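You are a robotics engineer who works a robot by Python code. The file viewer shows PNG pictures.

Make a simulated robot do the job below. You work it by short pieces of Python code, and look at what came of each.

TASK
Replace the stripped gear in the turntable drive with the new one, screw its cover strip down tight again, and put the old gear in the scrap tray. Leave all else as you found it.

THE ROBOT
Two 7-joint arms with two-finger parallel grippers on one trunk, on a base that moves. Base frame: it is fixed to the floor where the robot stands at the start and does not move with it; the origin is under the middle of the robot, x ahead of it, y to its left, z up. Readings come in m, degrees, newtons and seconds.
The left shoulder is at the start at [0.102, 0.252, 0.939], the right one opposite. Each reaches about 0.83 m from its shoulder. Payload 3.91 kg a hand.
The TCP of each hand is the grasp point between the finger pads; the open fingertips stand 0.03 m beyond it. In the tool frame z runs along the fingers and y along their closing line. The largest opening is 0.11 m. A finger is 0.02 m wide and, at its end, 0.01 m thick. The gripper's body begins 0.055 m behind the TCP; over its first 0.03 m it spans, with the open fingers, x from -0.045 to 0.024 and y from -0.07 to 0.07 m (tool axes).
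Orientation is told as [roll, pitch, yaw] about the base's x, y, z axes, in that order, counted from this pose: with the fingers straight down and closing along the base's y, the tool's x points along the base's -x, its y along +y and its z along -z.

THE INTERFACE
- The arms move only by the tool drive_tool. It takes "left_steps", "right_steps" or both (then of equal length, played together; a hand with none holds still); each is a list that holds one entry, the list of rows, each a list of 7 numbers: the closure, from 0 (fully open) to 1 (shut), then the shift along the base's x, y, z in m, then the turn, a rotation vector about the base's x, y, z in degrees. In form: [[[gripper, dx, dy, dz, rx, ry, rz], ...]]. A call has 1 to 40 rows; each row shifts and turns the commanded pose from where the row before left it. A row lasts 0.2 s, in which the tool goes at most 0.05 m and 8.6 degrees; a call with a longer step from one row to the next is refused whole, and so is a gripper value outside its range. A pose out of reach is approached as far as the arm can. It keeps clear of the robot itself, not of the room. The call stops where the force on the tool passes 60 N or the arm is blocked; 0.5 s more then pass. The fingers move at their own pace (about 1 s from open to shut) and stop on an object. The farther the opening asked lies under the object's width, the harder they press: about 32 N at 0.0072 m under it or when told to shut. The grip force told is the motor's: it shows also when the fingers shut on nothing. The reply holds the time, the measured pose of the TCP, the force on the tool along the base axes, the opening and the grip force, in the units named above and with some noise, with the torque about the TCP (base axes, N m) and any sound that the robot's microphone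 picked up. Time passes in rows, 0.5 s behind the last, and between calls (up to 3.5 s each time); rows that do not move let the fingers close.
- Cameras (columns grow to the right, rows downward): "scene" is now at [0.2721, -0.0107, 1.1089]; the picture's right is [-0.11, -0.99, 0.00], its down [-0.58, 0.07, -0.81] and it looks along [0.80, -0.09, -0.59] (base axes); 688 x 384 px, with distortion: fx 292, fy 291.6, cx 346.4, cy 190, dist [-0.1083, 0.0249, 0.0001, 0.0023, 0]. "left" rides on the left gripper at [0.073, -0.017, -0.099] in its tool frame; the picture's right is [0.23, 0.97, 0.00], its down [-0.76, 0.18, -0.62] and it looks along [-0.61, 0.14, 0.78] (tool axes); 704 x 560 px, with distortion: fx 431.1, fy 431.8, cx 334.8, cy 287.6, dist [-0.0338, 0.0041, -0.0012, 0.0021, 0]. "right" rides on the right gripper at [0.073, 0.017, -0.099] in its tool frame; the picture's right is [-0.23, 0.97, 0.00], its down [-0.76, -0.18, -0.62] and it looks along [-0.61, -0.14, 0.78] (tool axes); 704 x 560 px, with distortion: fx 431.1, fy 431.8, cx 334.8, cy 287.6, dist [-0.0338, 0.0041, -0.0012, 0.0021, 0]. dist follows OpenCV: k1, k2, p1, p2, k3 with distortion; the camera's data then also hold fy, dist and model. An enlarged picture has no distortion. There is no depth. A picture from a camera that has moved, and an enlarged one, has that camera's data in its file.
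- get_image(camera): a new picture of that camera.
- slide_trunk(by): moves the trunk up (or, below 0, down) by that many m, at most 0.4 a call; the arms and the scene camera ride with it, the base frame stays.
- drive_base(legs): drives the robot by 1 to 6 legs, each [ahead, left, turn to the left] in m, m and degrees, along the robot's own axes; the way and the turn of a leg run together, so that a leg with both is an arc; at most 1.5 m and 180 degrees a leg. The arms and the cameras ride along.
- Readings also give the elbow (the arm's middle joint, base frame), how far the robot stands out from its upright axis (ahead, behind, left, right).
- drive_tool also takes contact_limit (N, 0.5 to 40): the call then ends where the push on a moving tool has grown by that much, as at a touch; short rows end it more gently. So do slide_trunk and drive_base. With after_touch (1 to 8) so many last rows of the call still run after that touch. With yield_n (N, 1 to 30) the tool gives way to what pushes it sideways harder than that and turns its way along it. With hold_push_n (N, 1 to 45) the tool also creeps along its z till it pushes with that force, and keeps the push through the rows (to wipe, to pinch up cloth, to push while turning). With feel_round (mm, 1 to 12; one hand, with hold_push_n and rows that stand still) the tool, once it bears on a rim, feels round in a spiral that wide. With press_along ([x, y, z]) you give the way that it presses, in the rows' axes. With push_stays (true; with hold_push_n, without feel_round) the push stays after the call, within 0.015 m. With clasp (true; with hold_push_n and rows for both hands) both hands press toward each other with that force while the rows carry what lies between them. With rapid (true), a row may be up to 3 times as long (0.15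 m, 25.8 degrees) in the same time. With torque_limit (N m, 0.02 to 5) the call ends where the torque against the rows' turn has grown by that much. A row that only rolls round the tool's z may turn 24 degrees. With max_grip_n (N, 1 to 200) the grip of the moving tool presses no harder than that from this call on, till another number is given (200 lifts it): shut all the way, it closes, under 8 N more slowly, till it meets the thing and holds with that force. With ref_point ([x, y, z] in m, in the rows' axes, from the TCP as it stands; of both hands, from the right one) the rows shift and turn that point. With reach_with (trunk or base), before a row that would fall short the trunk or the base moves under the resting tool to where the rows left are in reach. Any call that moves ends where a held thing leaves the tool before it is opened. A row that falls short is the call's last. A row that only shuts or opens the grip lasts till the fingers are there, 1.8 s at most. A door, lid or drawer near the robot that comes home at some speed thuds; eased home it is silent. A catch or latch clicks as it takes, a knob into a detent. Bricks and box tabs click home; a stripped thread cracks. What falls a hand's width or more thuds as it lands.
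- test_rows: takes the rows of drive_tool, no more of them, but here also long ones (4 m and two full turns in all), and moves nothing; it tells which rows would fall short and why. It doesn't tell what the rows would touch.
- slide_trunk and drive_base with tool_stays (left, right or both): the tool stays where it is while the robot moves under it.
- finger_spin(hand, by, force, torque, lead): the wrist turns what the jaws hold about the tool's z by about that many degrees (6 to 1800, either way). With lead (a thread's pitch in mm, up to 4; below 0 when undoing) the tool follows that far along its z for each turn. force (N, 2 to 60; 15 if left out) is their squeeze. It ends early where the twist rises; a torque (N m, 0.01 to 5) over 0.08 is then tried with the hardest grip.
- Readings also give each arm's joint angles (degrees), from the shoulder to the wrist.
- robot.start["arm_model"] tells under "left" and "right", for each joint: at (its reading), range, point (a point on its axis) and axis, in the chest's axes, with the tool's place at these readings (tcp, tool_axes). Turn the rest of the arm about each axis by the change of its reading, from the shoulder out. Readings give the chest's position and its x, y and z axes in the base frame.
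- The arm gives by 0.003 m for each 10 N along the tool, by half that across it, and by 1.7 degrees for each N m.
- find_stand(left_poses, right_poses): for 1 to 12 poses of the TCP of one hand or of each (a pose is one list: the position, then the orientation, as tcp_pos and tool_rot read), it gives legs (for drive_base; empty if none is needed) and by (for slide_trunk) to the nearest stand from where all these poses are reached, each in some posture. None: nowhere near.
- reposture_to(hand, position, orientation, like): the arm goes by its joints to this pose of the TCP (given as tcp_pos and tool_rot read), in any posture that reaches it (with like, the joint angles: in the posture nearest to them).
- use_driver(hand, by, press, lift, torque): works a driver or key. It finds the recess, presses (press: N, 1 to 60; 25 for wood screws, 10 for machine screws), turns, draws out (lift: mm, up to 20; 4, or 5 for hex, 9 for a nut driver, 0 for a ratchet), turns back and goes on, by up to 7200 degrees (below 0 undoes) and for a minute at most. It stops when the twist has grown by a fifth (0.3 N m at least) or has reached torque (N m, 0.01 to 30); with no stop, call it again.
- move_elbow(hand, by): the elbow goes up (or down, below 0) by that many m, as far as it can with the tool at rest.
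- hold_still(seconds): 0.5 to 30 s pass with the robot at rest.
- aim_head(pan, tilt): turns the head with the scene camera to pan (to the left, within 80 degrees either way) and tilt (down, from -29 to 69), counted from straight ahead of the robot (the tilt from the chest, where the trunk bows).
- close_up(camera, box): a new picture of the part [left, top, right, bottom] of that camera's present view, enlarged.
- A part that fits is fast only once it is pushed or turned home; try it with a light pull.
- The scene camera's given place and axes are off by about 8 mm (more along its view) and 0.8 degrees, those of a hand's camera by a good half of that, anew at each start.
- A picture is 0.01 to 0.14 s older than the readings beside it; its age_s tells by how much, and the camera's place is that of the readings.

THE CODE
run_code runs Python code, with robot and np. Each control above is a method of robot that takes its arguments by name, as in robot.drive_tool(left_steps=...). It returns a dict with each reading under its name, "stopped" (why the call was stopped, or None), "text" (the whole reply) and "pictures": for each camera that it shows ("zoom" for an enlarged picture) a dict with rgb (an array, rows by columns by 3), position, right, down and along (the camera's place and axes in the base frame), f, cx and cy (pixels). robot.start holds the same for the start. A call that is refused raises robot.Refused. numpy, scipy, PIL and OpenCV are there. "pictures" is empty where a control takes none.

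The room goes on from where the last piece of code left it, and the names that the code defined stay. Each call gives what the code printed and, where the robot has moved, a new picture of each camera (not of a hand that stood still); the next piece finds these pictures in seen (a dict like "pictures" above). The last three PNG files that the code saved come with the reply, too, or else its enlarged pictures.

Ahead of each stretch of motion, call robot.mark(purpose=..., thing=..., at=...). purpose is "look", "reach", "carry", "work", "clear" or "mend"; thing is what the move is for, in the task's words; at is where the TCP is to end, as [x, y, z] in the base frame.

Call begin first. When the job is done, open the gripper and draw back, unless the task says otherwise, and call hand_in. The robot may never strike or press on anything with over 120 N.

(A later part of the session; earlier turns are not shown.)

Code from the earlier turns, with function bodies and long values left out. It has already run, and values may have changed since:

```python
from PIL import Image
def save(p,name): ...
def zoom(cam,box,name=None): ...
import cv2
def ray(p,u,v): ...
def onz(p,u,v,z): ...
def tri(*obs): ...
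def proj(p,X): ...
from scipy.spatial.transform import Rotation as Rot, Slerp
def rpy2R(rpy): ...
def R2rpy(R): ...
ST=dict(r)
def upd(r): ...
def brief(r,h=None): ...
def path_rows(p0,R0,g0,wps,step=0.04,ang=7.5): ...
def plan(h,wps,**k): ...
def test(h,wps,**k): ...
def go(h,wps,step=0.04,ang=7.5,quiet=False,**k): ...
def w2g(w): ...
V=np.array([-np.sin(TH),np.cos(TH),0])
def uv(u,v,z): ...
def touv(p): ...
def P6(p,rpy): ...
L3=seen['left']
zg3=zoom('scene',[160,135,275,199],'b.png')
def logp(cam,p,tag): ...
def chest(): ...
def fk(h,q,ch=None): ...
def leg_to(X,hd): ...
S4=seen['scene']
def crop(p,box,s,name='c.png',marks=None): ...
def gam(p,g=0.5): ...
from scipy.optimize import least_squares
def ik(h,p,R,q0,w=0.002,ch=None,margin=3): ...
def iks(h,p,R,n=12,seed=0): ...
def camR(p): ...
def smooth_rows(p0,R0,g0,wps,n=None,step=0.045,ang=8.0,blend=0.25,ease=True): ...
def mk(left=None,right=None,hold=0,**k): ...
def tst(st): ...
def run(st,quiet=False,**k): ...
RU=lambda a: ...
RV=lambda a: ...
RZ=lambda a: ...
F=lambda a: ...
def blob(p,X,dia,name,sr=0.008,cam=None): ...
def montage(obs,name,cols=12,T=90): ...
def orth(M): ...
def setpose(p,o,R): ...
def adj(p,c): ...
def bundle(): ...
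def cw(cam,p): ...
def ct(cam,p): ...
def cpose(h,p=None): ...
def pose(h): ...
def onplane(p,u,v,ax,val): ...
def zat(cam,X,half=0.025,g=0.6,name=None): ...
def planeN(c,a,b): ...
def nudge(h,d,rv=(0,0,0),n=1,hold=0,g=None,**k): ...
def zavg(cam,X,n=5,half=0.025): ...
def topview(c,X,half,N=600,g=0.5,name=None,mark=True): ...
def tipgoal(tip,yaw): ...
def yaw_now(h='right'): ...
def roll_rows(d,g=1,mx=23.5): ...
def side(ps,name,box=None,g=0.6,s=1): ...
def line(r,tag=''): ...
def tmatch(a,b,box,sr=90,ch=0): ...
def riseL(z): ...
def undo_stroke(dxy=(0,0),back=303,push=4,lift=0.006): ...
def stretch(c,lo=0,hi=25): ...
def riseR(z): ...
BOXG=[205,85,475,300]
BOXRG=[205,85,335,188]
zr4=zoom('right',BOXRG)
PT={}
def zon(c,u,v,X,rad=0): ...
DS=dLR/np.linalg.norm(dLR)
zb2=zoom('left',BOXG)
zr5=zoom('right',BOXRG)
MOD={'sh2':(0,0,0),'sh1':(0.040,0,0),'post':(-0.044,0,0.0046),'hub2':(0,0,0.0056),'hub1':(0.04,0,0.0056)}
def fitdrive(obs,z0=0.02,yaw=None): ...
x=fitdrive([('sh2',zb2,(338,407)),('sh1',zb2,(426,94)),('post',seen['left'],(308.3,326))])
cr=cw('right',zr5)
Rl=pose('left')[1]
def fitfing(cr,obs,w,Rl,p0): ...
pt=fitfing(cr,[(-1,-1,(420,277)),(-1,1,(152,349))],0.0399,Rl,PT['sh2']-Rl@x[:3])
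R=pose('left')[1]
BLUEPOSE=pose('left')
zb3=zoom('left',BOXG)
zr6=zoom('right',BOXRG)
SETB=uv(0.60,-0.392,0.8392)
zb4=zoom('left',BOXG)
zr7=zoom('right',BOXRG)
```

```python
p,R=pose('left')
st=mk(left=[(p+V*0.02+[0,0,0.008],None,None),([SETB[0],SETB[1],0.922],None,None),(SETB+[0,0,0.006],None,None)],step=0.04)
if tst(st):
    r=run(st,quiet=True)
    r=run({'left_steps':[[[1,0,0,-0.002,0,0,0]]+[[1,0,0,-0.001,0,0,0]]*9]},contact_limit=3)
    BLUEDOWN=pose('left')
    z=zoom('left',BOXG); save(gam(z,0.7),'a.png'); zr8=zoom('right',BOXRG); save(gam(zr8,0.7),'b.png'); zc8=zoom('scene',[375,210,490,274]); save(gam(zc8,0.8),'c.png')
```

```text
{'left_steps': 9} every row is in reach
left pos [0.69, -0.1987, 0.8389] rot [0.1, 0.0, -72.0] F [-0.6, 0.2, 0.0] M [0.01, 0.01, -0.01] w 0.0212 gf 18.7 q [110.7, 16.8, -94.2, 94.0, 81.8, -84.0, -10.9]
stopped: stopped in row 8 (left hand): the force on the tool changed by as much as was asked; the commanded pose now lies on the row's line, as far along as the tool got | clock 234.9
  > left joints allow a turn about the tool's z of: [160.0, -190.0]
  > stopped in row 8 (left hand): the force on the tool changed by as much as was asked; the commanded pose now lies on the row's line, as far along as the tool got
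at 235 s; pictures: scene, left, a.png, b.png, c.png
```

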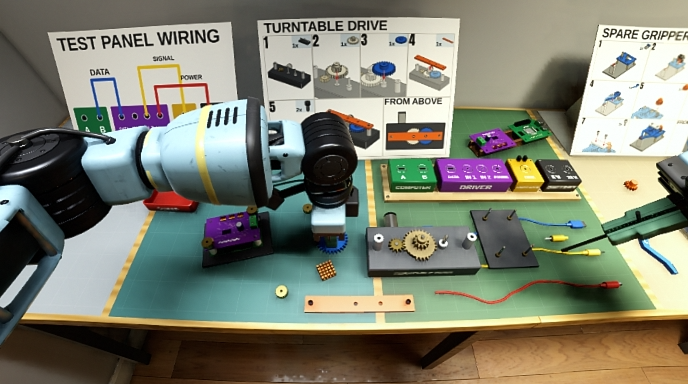

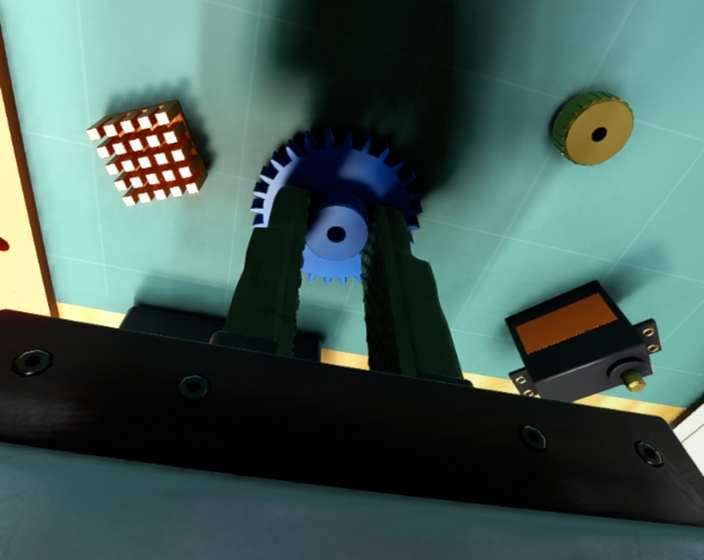

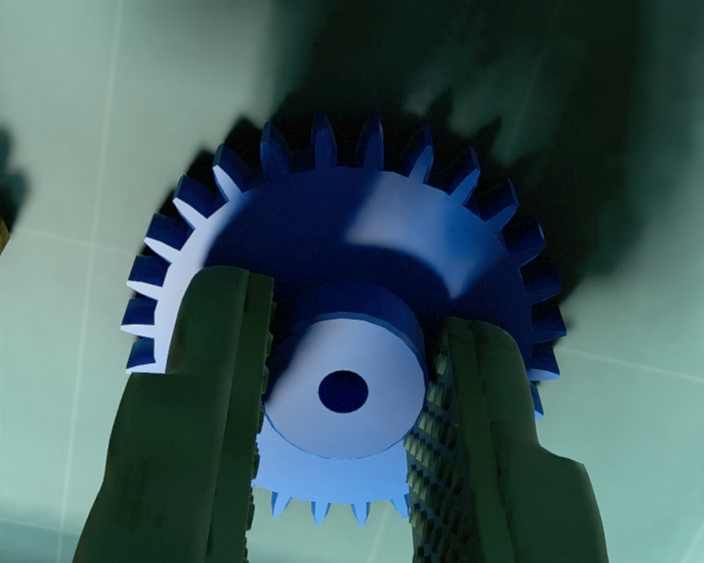

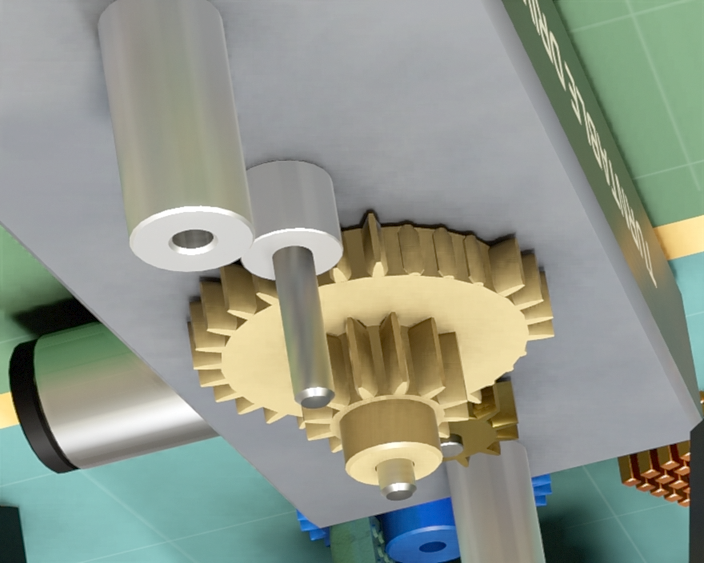

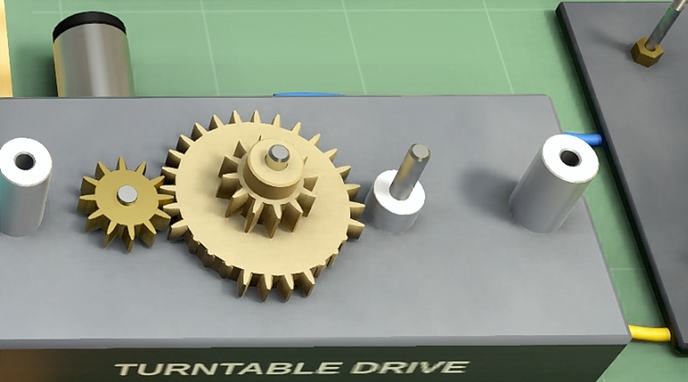

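```python
PO=BLUEPOSE[0]-DS*0.040+[0,0,0.0012]
robot.mark(purpose='clear',thing='blue gear',at=F(SETB+[0,0,0.08]))
r=nudge('left',[0,0,0],g=w2g(0.034),quiet=True)
robot.mark(purpose='reach',thing='stripped gear',at=F(PO))
p,R=pose('left')
st=mk(left=[([p[0],p[1],0.92],None,None),([PO[0],PO[1],0.92],None,None),(PO+[0,0,0.002],None,None)],step=0.035)
if tst(st): r=run(st)
BOXH=[190,10,500,310]
zo1=zoom('left',BOXH); save(gam(zo1,0.6),'a.png'); zr5=zoom('right',BOXRG); save(gam(zr5,0.7),'b.png')
```

```text
{'left_steps': 10} every row is in reach
left pos [0.7031, -0.3533, 0.8857] rot [0.1, 0.0, -72.0] F [0.1, -0.5, -0.3] M [0.0, -0.01, 0.0] w 0.0343 gf 0.1 q [114.4, -7.6, -91.5, 76.4, 86.0, -88.1, -4.7]
stopped: None | clock 238.0
  > left joints allow a turn about the tool's z of: [160.0, -180.0]
at 238 s; pictures: scene, left, a.png, b.png
```

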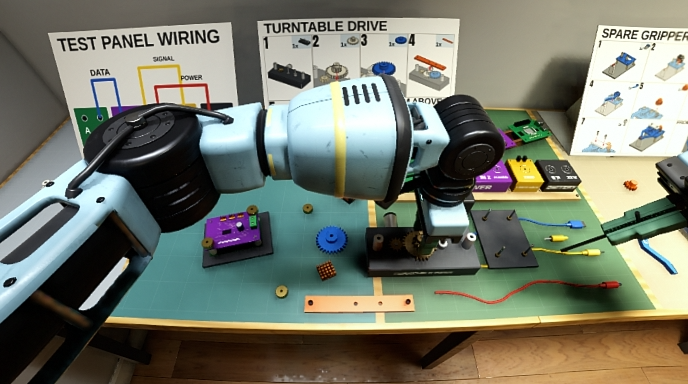

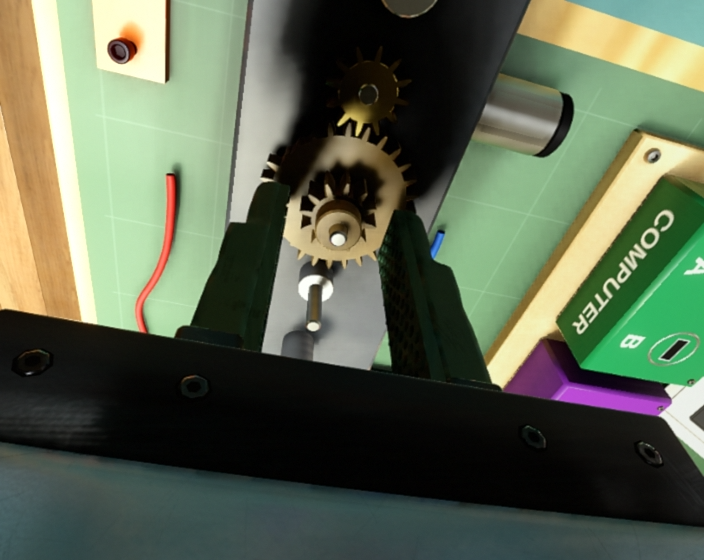

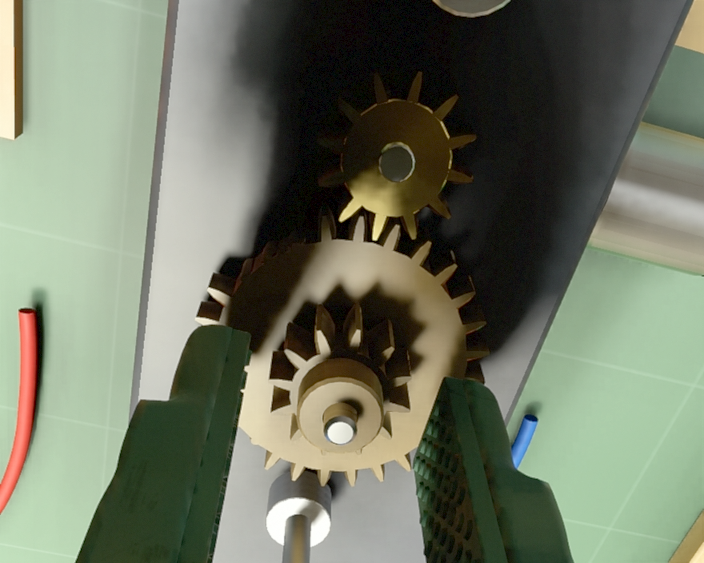

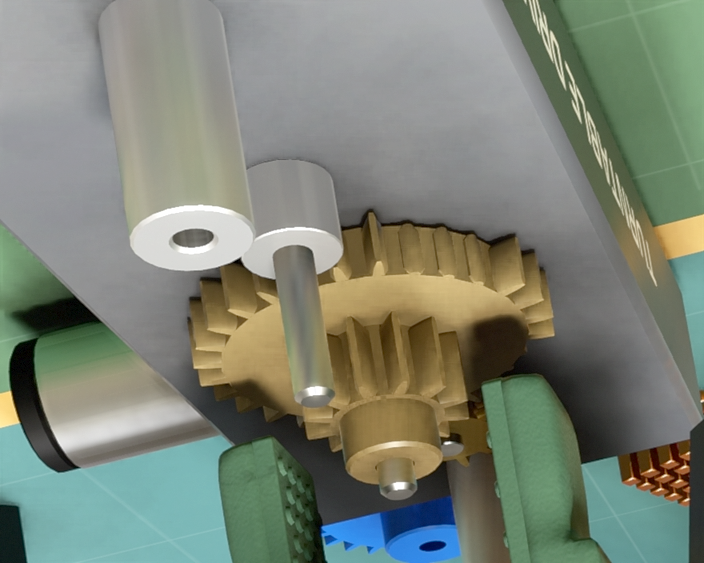

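```python
x=fitdrive([('sh1',zo1,(340.5,432)),('sh2',seen['left'],(313,326.5))])
cr=cw('right',zr4); Rl=pose('left')[1]
pt=fitfing(cr,[(-1,-1,(482,382)),(-1,1,(273,437))],0.0343,Rl,PT['sh2']-Rl@x[:3]); s1=Rl.T@(PT['sh1']-pt); print(pt,s1*1000)
s=x[:3]+[0.04,0.04*np.radians(x[3]),0]; print(s*1000)
d=np.array([s[0],s[1],(s[2]+s1[2])/2-0.0175])
if np.abs(d).max()<0.003:
    r=nudge('left',Rl@d,g=w2g(0.025),quiet=True)
    r=nudge('left',[0,0,0],g=1,hold=3,max_grip_n=20)
    OLDPOSE=pose('left')
    zo2=zoom('left',BOXH); save(gam(zo2,0.6),'a.png'); zro2=zoom('right',BOXRG); save(gam(zro2,0.7),'b.png')
    if 0.013<r['left_grip_width']<0.017:
        robot.mark(purpose='carry',thing='stripped gear',at=F(uv(0.705,-0.057,0.855)))
        r=run({'left_steps':[[[1,0,0,0.002,0,0,0]]*2+[[1,0,0,0.004,0,0,0]]*9]},contact_limit=8)
        OLDUP=pose('left')
        zo3=zoom('left',BOXH); save(gam(zo3,0.6),'c.png'); zro3=zoom('right',BOXRG); LO3=robot.get_image(camera='left')['pictures']['left']
```

```text
sh2 in tool (mm) [-40.0588   0.4646  19.2392] yaw 0.21204143124687094 res [0. 0. 0. 0.]
[ 1.4  0.9 -1.4 -1.   0.2]
[ 0.7015 -0.3516  0.8871] [-0.2318  1.0262 19.0692]
[-0.0588  0.6127 19.2392]
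left pos [0.7042, -0.3526, 0.8857] rot [0.1, 0.0, -72.0] F [0.0, -0.2, -0.1] M [-0.03, -0.01, -0.01] w 0.0154 gf 18.4 q [114.3, -7.6, -91.5, 76.3, 85.9, -88.0, -4.7]
stopped: None | clock 239.8
  > left joints allow a turn about the tool's z of: [160.0, -180.0]
left pos [0.7041, -0.3521, 0.9267] rot [0.1, 0.0, -72.0] F [1.1, 0.5, -0.8] M [0.03, -0.01, 0.02] w 0.0154 gf 19.2 q [117.5, -7.5, -88.1, 76.8, 88.2, -91.7, -4.5]
stopped: None | clock 242.5
  > left joints allow a turn about the tool's z of: [160.0, -180.0]
at 243 s; pictures: scene, left, a.png, b.png, c.png
```

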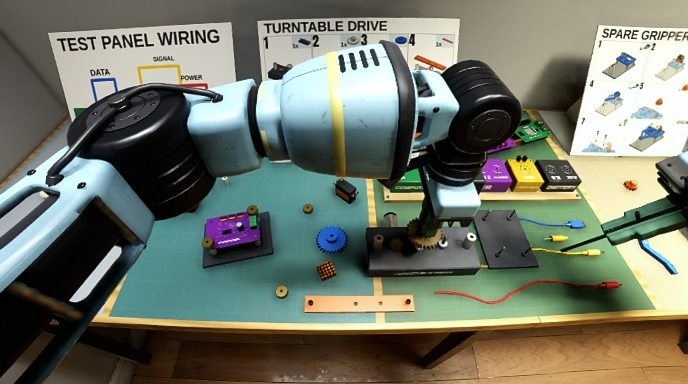

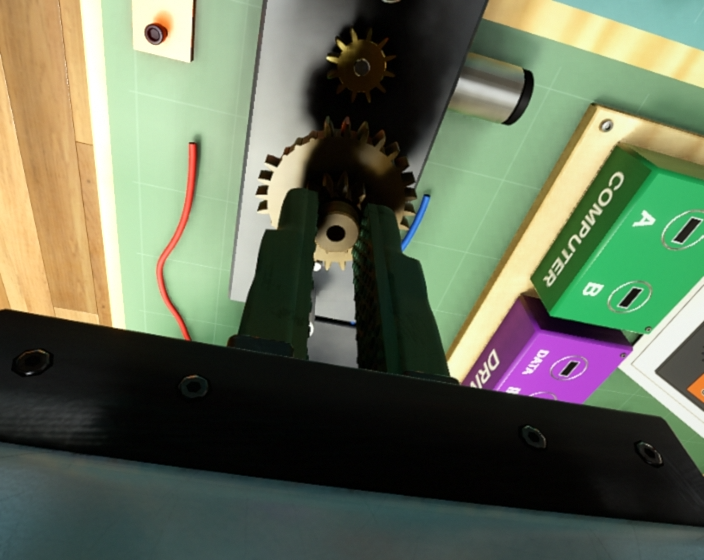

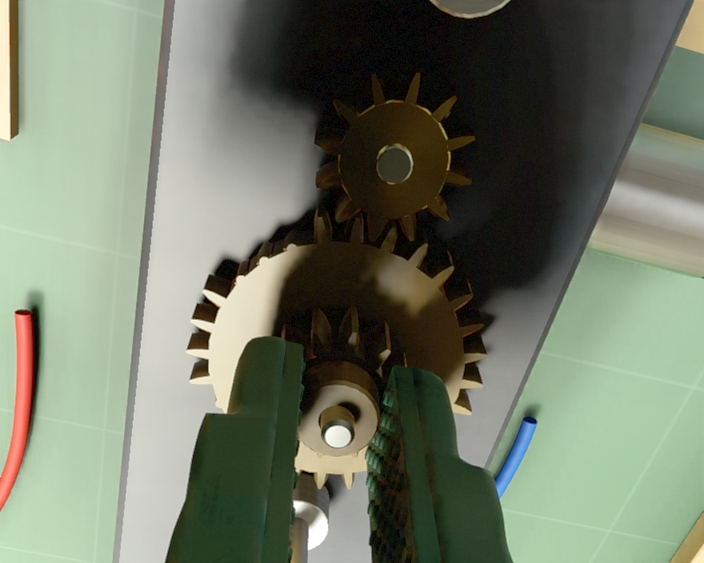

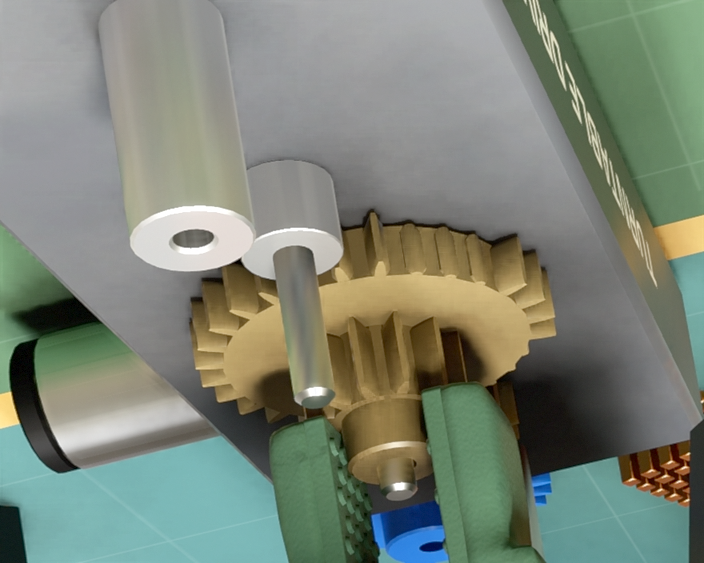

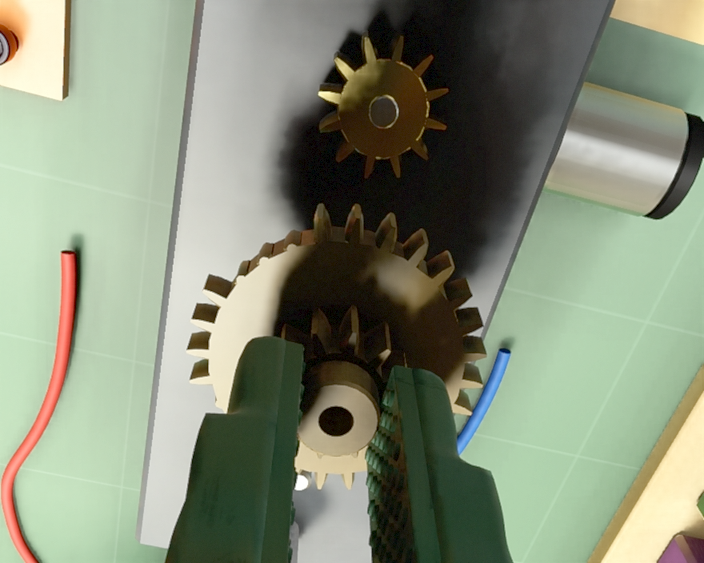

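```python
c3,c4=cw('left',L3),cw('scene',S4)
cs_=[tri((c3,*a),(c4,*b)) for a,b in [((400,235),(197,204)),((396,306),(208,172))]]; print([(touv(a),e) for a,e in cs_])
zt=np.mean([a[2] for a,e in cs_]); rim=np.array([onz(c4,*q,zt) for q in [(160,171),(208,172),(197,204),(143,203)]]); print([touv(a) for a in rim]); TR=rim.mean(0); print(TR,touv(TR))
p,R=pose('left')
robot.mark(purpose='carry',thing='stripped gear',at=[float(TR[0]),float(TR[1]),0.856])
st=mk(left=[(p+V*0.03+[0,0,0.025],None,None),([TR[0],TR[1],0.945],rpy2R([0,0,-45]),None),([TR[0],TR[1],0.89],None,None)],step=0.045)
if tst(st): r=run(st)
zc=zat('scene',TR,half=0.12,name='a.png',g=0.8)
```

```text
[(array([ 0.6684, -0.1066,  0.8058]), [0.0084, 0.0084]), (array([ 0.7575, -0.1091,  0.8179]), [0.0012, 0.0012])]
[array([0.7685, 0.0144, 0.8119]), array([ 0.765 , -0.1047,  0.8119]), array([ 0.674 , -0.1097,  0.8119]), array([0.6749, 0.013 , 0.8119])]
[0.7025 0.1672 0.8119] [ 0.7206 -0.0467  0.8119]
{'left_steps': 15} every row is in reach
left pos [0.7026, 0.1666, 0.8899] rot [0.0, 0.1, -44.9] F [-0.3, -0.2, 0.4] M [-0.02, -0.01, 0.01] w 0.0154 gf 18.3 q [112.7, 47.5, -86.2, 72.9, 86.2, -88.3, -36.3]
stopped: None | clock 246.0
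  > left joints allow a turn about the tool's z of: [130.0, -210.0]
at 246 s; pictures: scene, left, a.png
```

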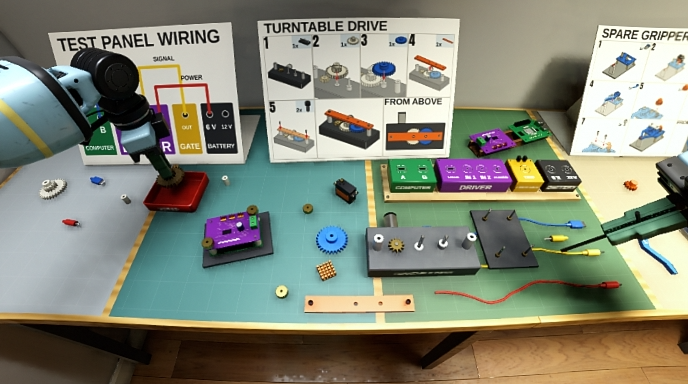

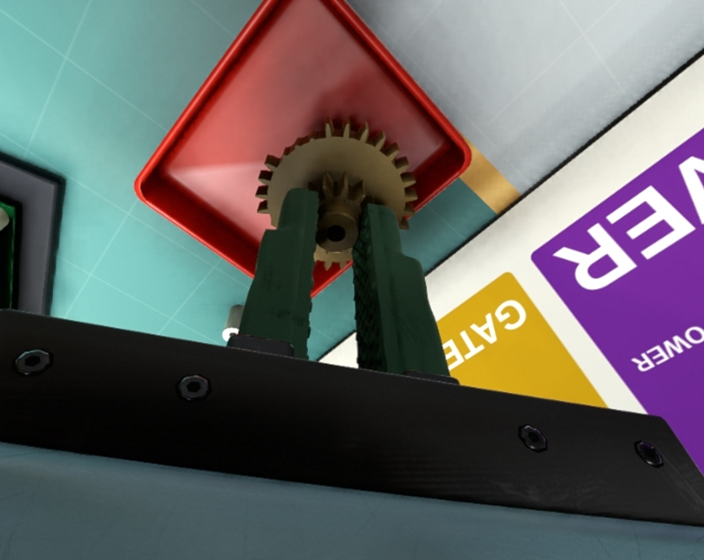

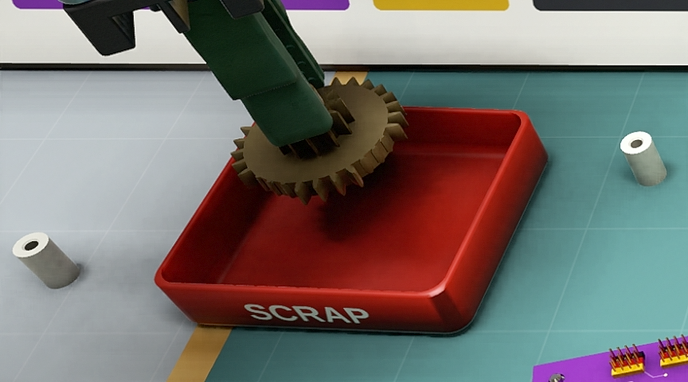

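```python
cl,cs=cw('left',seen['left']),cw('scene',zc)
A,e=tri((cl,136,187),(cs,443,291)); print(touv(A),e); zt=A[2]
B=onz(cl,471,155,zt); C=onz(cs,525,110,zt); D=onz(cs,157,281,zt); print(touv(B),touv(C),touv(D)); TR=(A+B+C+D)/4; print(touv(TR))
zrE=zoom('right',BOXRG); zcE=zoom('scene',[368,210,483,274])
if max(e)<0.003:
    r=run(mk(left=[([TR[0],TR[1],0.882],None,None),([TR[0],TR[1],0.862],None,None)],step=0.012),quiet=True)
    r=run({'left_steps':[[[1,0,0,-0.002,0,0,0]]+[[1,0,0,-0.0012,0,0,0]]*10]},contact_limit=3)
zc=zat('scene',TR,half=0.12,name='a.png',g=0.8); save(gam(zrE,0.7),'b.png'); save(gam(zcE,0.8),'c.png')
```

```text
[ 0.6615 -0.1045  0.8221] [0.0017, 0.0017]
[ 0.754  -0.0026  0.8221] [ 0.7554 -0.1053  0.8221] [0.6671 0.0021 0.8221]
[ 0.7095 -0.0526  0.8221]
left pos [0.6937, 0.1598, 0.8544] rot [0.0, 0.1, -44.9] F [-0.7, 1.0, -0.5] M [-0.03, 0.01, 0.01] w 0.0154 gf 18.6 q [110.7, 48.6, -88.7, 75.8, 85.9, -84.1, -34.3]
stopped: stopped in row 8 (left hand): the force on the tool changed by as much as was asked; the commanded pose now lies on the row's line, as far along as the tool got | clock 249.5
  > left joints allow a turn about the tool's z of: [130.0, -200.0]
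  > stopped in row 8 (left hand): the force on the tool changed by as much as was asked; the commanded pose now lies on the row's line, as far along as the tool got
at 250 s; pictures: scene, left, a.png, b.png, c.png
```

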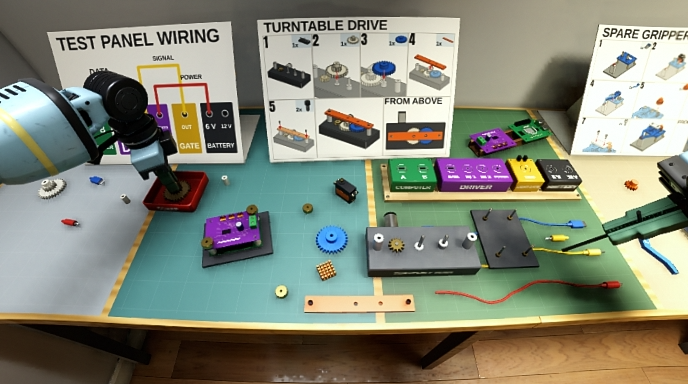

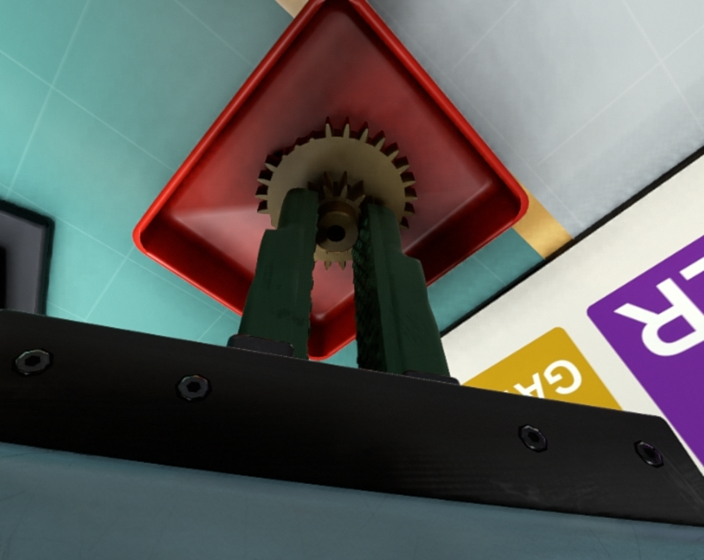

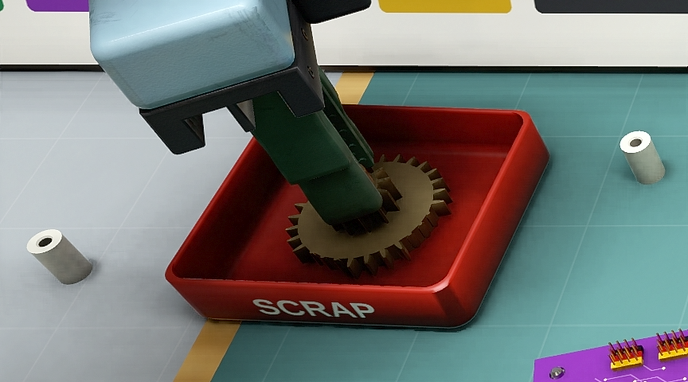

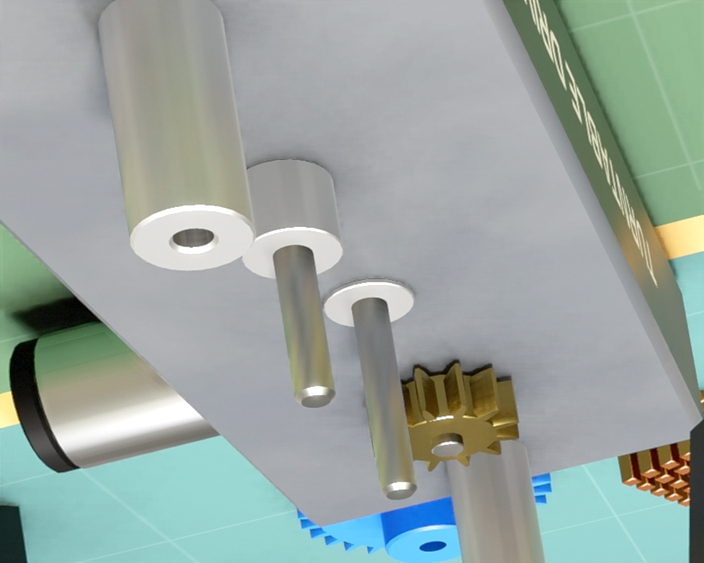

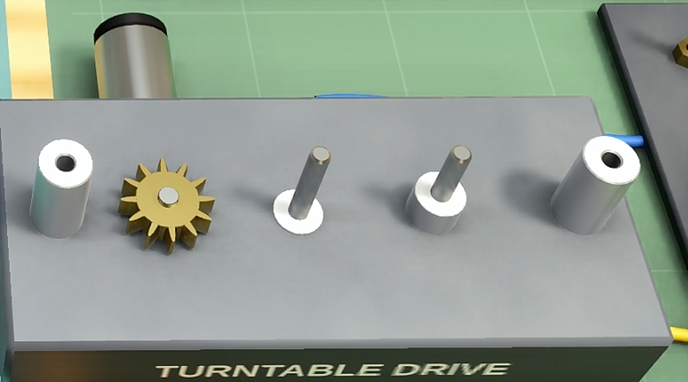

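```python
BASE_W=list(ST['robot x, y, heading']); print(BASE_W)
zn=zat('scene',uv(0.72,0.27,0.82),name='a.png',g=0.9)
robot.mark(purpose='clear',thing='stripped gear',at=F(uv(0.70,-0.05,0.92)))
r=nudge('left',[0,0,0],g=w2g(0.036),quiet=True)
p,R=pose('left')
r=run(mk(left=[(p+[0,0,0.03],None,None),(uv(0.70,-0.04,0.92),None,None)],step=0.03),quiet=True)
robot.mark(purpose='reach',thing='new gear',at=F(uv(0.72,0.27,0.852)))
r=upd(robot.drive_base(legs=[[0,0.19,0]])); brief(r); print(r['robot x, y, heading'],r['left_elbow'])
zn2=zat('scene',uv(0.72,0.27,0.82),name='b.png',g=0.9)
```

```text
[0.2329, -0.3676, 16.8]
left pos [0.6262, 0.3443, 0.9207] rot [0.0, 0.1, -44.9] F [-0.4, -0.2, 0.1] M [0.0, 0.02, 0.0] w 0.0363 gf 0.0 q [115.7, 51.9, -85.5, 79.7, 87.7, -91.7, -33.8]
right pos [0.6525, -0.411, 0.9996] rot [0.2, -45.4, 106.8] F [-0.2, -0.2, 0.4] M [-0.02, -0.01, 0.0] w 0.0035 gf 31.8 q [101.5, 90.3, -69.0, 114.5, 133.7, -75.6, -70.1]
stopped: None | clock 253.9
[0.1769, -0.189, 16.9] [0.3192, 0.3729, 1.1014]
at 254 s; pictures: scene, right, left, a.png, b.png
```

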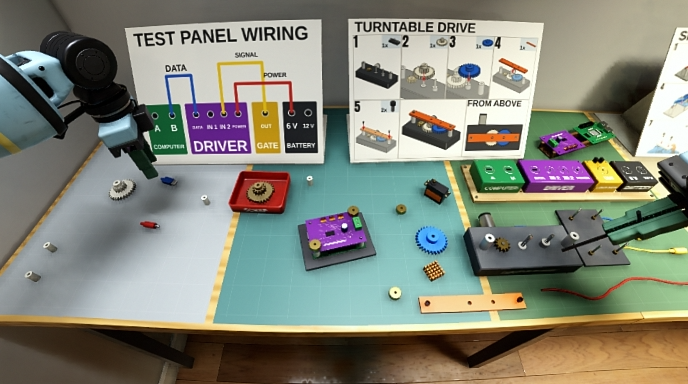

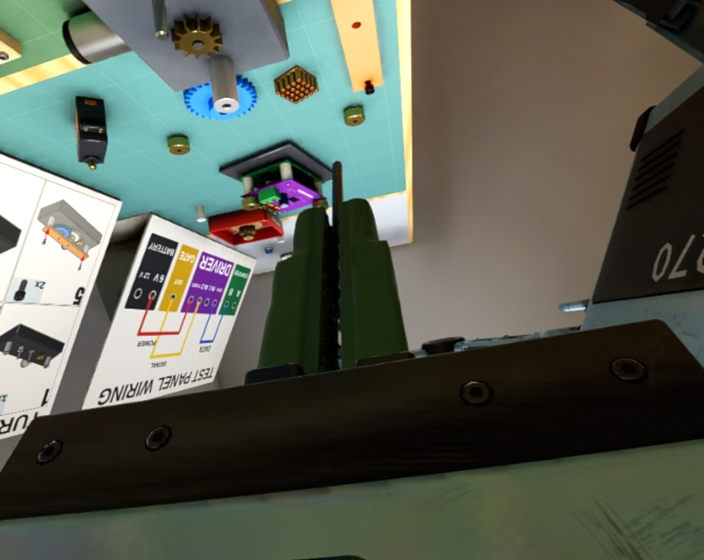

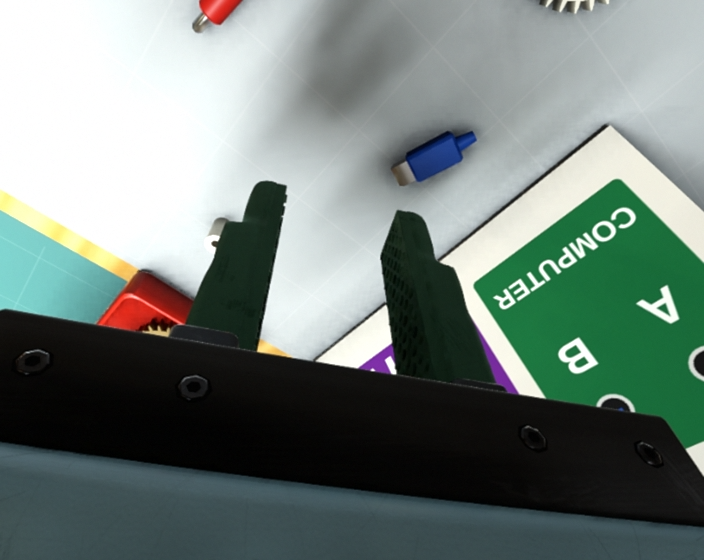

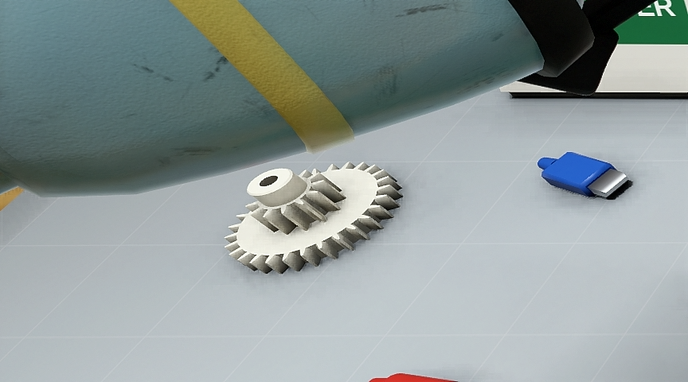

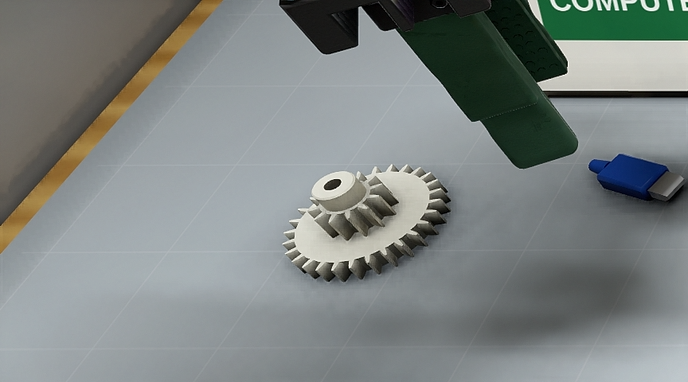

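```python
NG,e=tri((cw('scene',zn2),333,184.5),(cw('scene',zg3),300,151),(cw('scene',zn),269,181)); print(NG,touv(NG),e)
NG=onz(cw('scene',zn2),333,184.5,0.8287); print(NG,touv(NG),'edge',touv(onz(cw('scene',zn2),100,110,0.8)))
st=mk(left=[([NG[0],NG[1],0.905],rpy2R([0,0,-40]),None),([NG[0],NG[1],0.868],None,None)],step=0.035)
q,e=ik('left',np.array([NG[0],NG[1],0.86]),rpy2R([0,0,-40]),ST['left_joint angles']); el=touv(fk('left',q)[2][3]); print(q,e,el)
if tst(st) and el[1]<0.32: r=run(st); print(touv(np.array(r['left_elbow'])))
zn3=zoom('left',BOXH); save(gam(zn3,0.9),'a.png'); zn4=zat('scene',uv(0.72,0.27,0.82),name='b.png',g=0.8)
```

```text
[0.6064 0.4736 0.8279] [0.7188 0.2744 0.8279] [0.0001, 0.0002, 0.0]
[0.6058 0.4723 0.8287] [0.7179 0.2733 0.8287] edge [0.7885 0.438  0.8   ]
[110.3725  52.1432 -86.2797  55.7063  87.4153 -84.6159 -53.3203] 2.664153909043054e-06 [0.4109 0.2635 1.0802]
{'left_steps': 7} every row is in reach
left pos [0.6046, 0.4728, 0.8669] rot [0.0, 0.1, -39.8] F [0.2, 0.2, -0.2] M [-0.03, 0.04, 0.03] w 0.0363 gf 0.0 q [111.0, 52.4, -86.1, 56.2, 87.2, -85.5, -53.0]
stopped: None | clock 255.7
  > left joints allow a turn about the tool's z of: [110.0, -220.0]
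[0.4103 0.2636 1.0829]
at 256 s; pictures: scene, left, a.png, b.png
```

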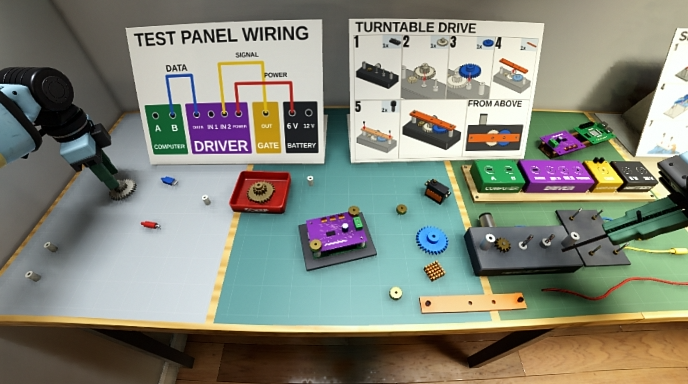

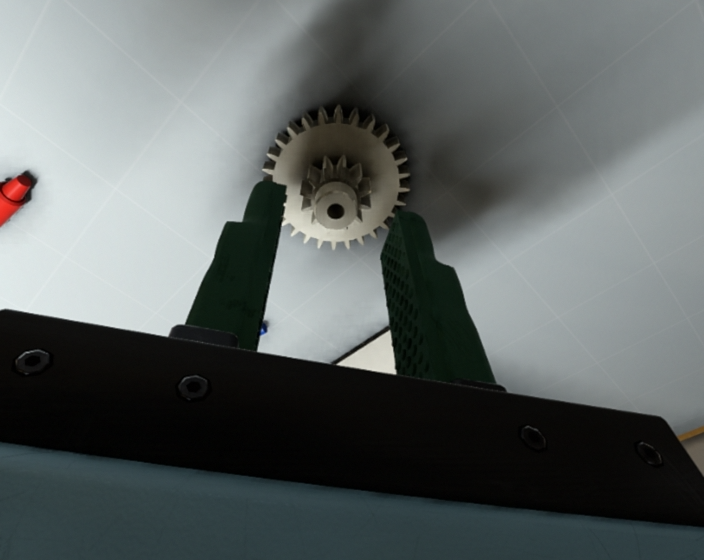

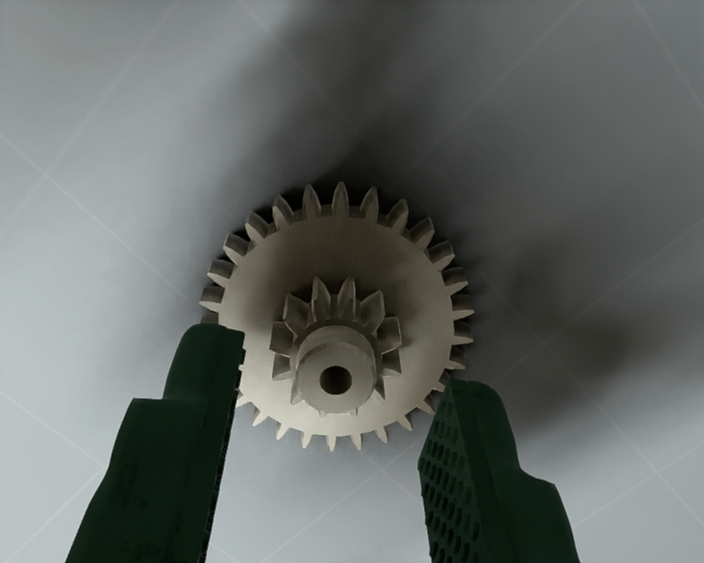

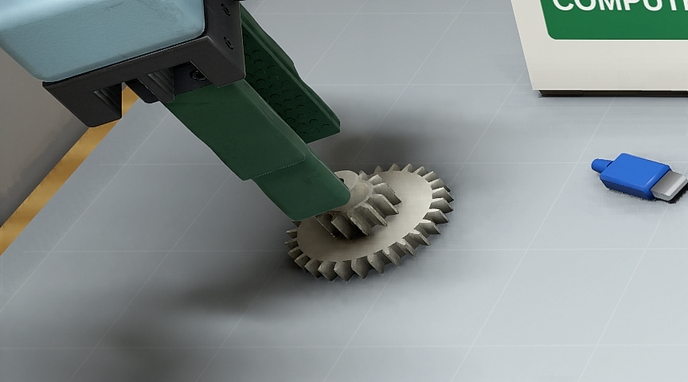

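```python
def fitgear(p,bore,tips,z0,N=28,rad=0.030,dz=0.021,fixz=False):
    c=ct('left',p); b=onz(c,*bore,z0); P=np.array([onz(c,*t,z0+dz) for t in tips]); a=np.arctan2(P[:,1]-b[1],P[:,0]-b[0])
    ph=np.angle(np.exp(1j*N*a).mean())/N; k=np.round((a-ph)/(2*np.pi/N))
    def res(x):
        aa=x[3]+k*2*np.pi/N; Q=np.c_[x[0]+rad*np.cos(aa),x[1]+rad*np.sin(aa),np.full(len(k),x[2]+x[4])]
        return np.r_[(proj(c,Q)-np.array(tips)).ravel(),2*(proj(c,x[:3])-bore),(x[4]-dz)*500,(x[2]-z0)*(1e5 if fixz else 0)]
    s=least_squares(res,[*b,ph,dz],x_scale=[1e-3]*3+[0.02,1e-3]); x=s.x
    print('hub top (mm)',x[:3]*1000,'phase %.2f'%np.degrees(x[3]),'dz %.1f'%(x[4]*1000),'rms %.2f'%s.fun.std()); return x
xo=fitgear(zo3,(336,421.5),[(321,489),(349,488.5),(190,383),(187,351),(192,319),(203,290),(486,357),(483,325),(483,388)],0.0231)
xn=fitgear(zn3,(336,380),[(331,450.5),(359,449.5),(386,443),(411,431),(304,448),(278,439),(254,425),(473,340.5),(473,312),(468,283),(199,303),(207,275)],0.039)
def toolview(p,X,half,N=500,g=0.6):
    c=ct('left',p); t=(np.arange(N)-(N-1)/2)/N*2*half; jj,ii=np.meshgrid(t,t)
    P=np.stack([X[0]-ii,X[1]+jj,np.full_like(ii,X[2])],-1); q=proj(c,P.reshape(-1,3)).reshape(N,N,2).astype(np.float32)
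    im=cv2.remap(gam(p,g)['rgb'],q[...,0],q[...,1],cv2.INTER_CUBIC); cv2.line(im,(N//2,0),(N//2,N),(0,255,0),1); cv2.line(im,(0,N//2),(N,N//2),(0,255,0),1); return im
Image.fromarray(np.vstack([np.hstack([toolview(zo1,xo[:3]+[0,0.0006,0.0016+d],0.035),toolview(zn3,xn[:3]+[0,0,d],0.035)]) for d in (0.009,0.021)])).save('a.png')
```

```text
hub top (mm) [-1.2024  0.1803 24.4423] phase -6.04 dz 20.2 rms 0.85
hub top (mm) [-2.0229  0.2318 41.6227] phase 1.30 dz 19.9 rms 0.51
at 256 s; pictures: a.png
```

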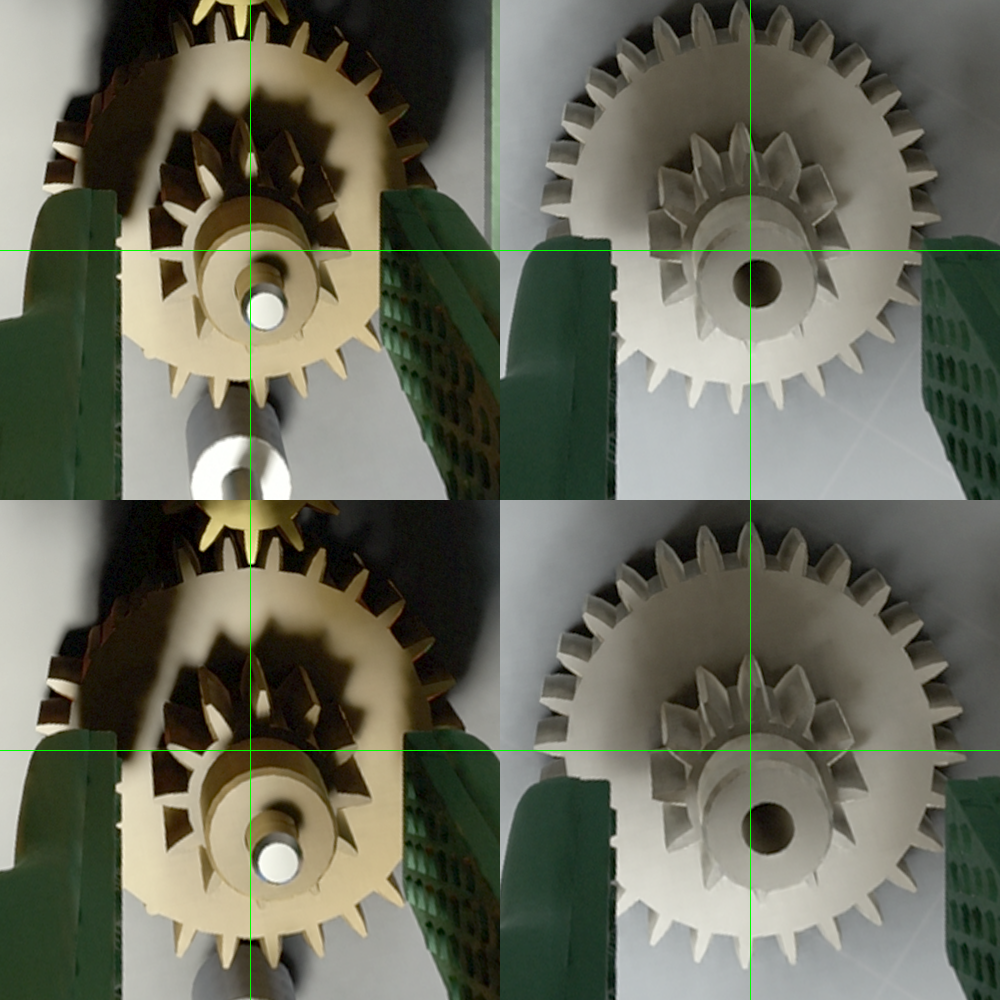

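```python
R=pose('left')[1]
r=nudge('left',R@np.array([-0.0002,0.0,0.0148]),rv=(0,0,31.2),n=4,g=w2g(0.03))
zn3=zoom('left',BOXH); save(gam(zn3,0.7),'a.png'); zn4=zat('scene',uv(0.72,0.27,0.82),name='b.png',g=0.8)
```

```text
left pos [0.6066, 0.4716, 0.8515] rot [0.1, 0.2, -8.7] F [-0.6, 0.3, -0.1] M [0.0, -0.02, 0.0] w 0.03 gf 0.2 q [108.4, 51.9, -84.0, 55.5, 85.9, -84.6, -22.0]
stopped: None | clock 256.9
  > left joints allow a turn about the tool's z of: [150.0, -190.0]
at 257 s; pictures: scene, left, a.png, b.png
```

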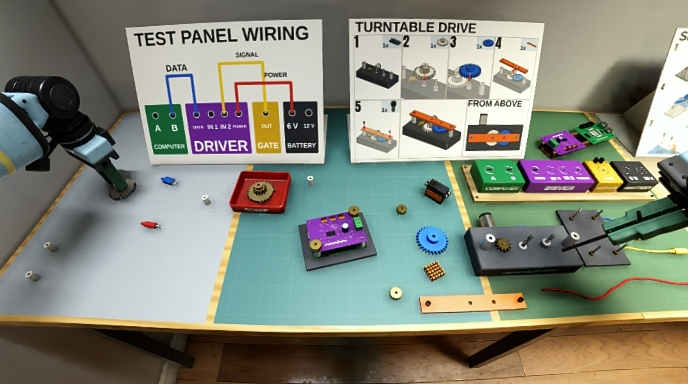

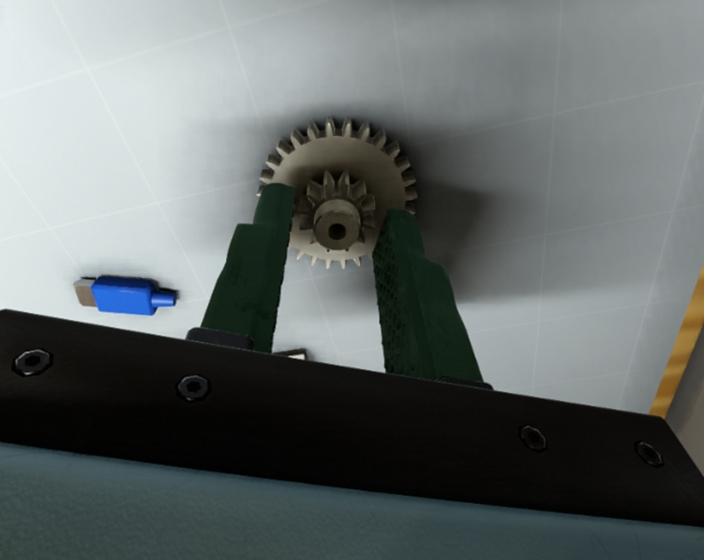

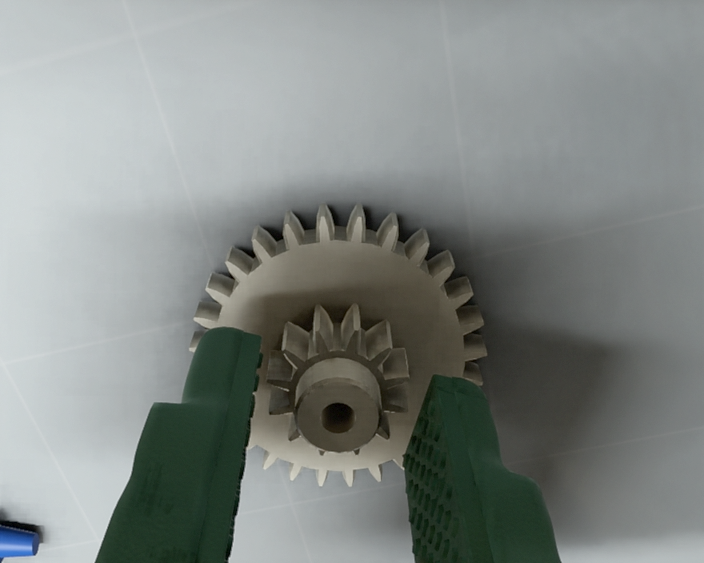

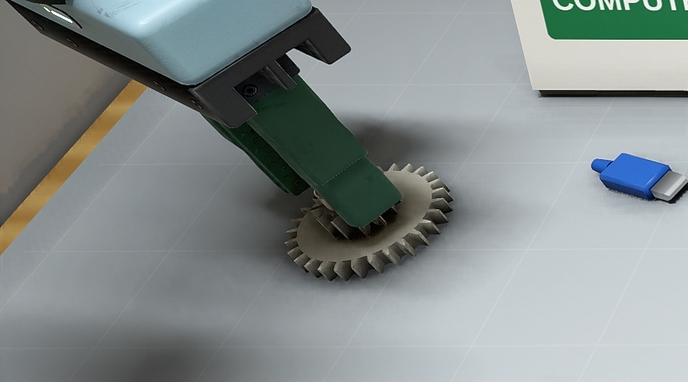

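```python
R=pose('left')[1]
c=ct('left',zn3); d=onz(c,338,417.5,0.0239)-onz(c,336,421.5,0.0231); print(d*1000)
r=nudge('left',R@d,g=w2g(0.024),quiet=True)
r=nudge('left',[0,0,0],g=1,hold=3,max_grip_n=25)
zn5=zoom('left',BOXH); side([zo3,zn5],'a.png',(170,180,510,520),s=2)
```

```text
[0.4262 0.2676 0.8   ]
left pos [0.6057, 0.474, 0.8519] rot [0.1, 0.2, -8.7] F [-0.1, -0.5, -0.1] M [0.01, 0.01, -0.01] w 0.0149 gf 21.3 q [108.3, 51.8, -84.0, 55.3, 85.9, -84.6, -22.2]
stopped: None | clock 258.8
  > left joints allow a turn about the tool's z of: [150.0, -190.0]
at 259 s; pictures: scene, left, a.png
```

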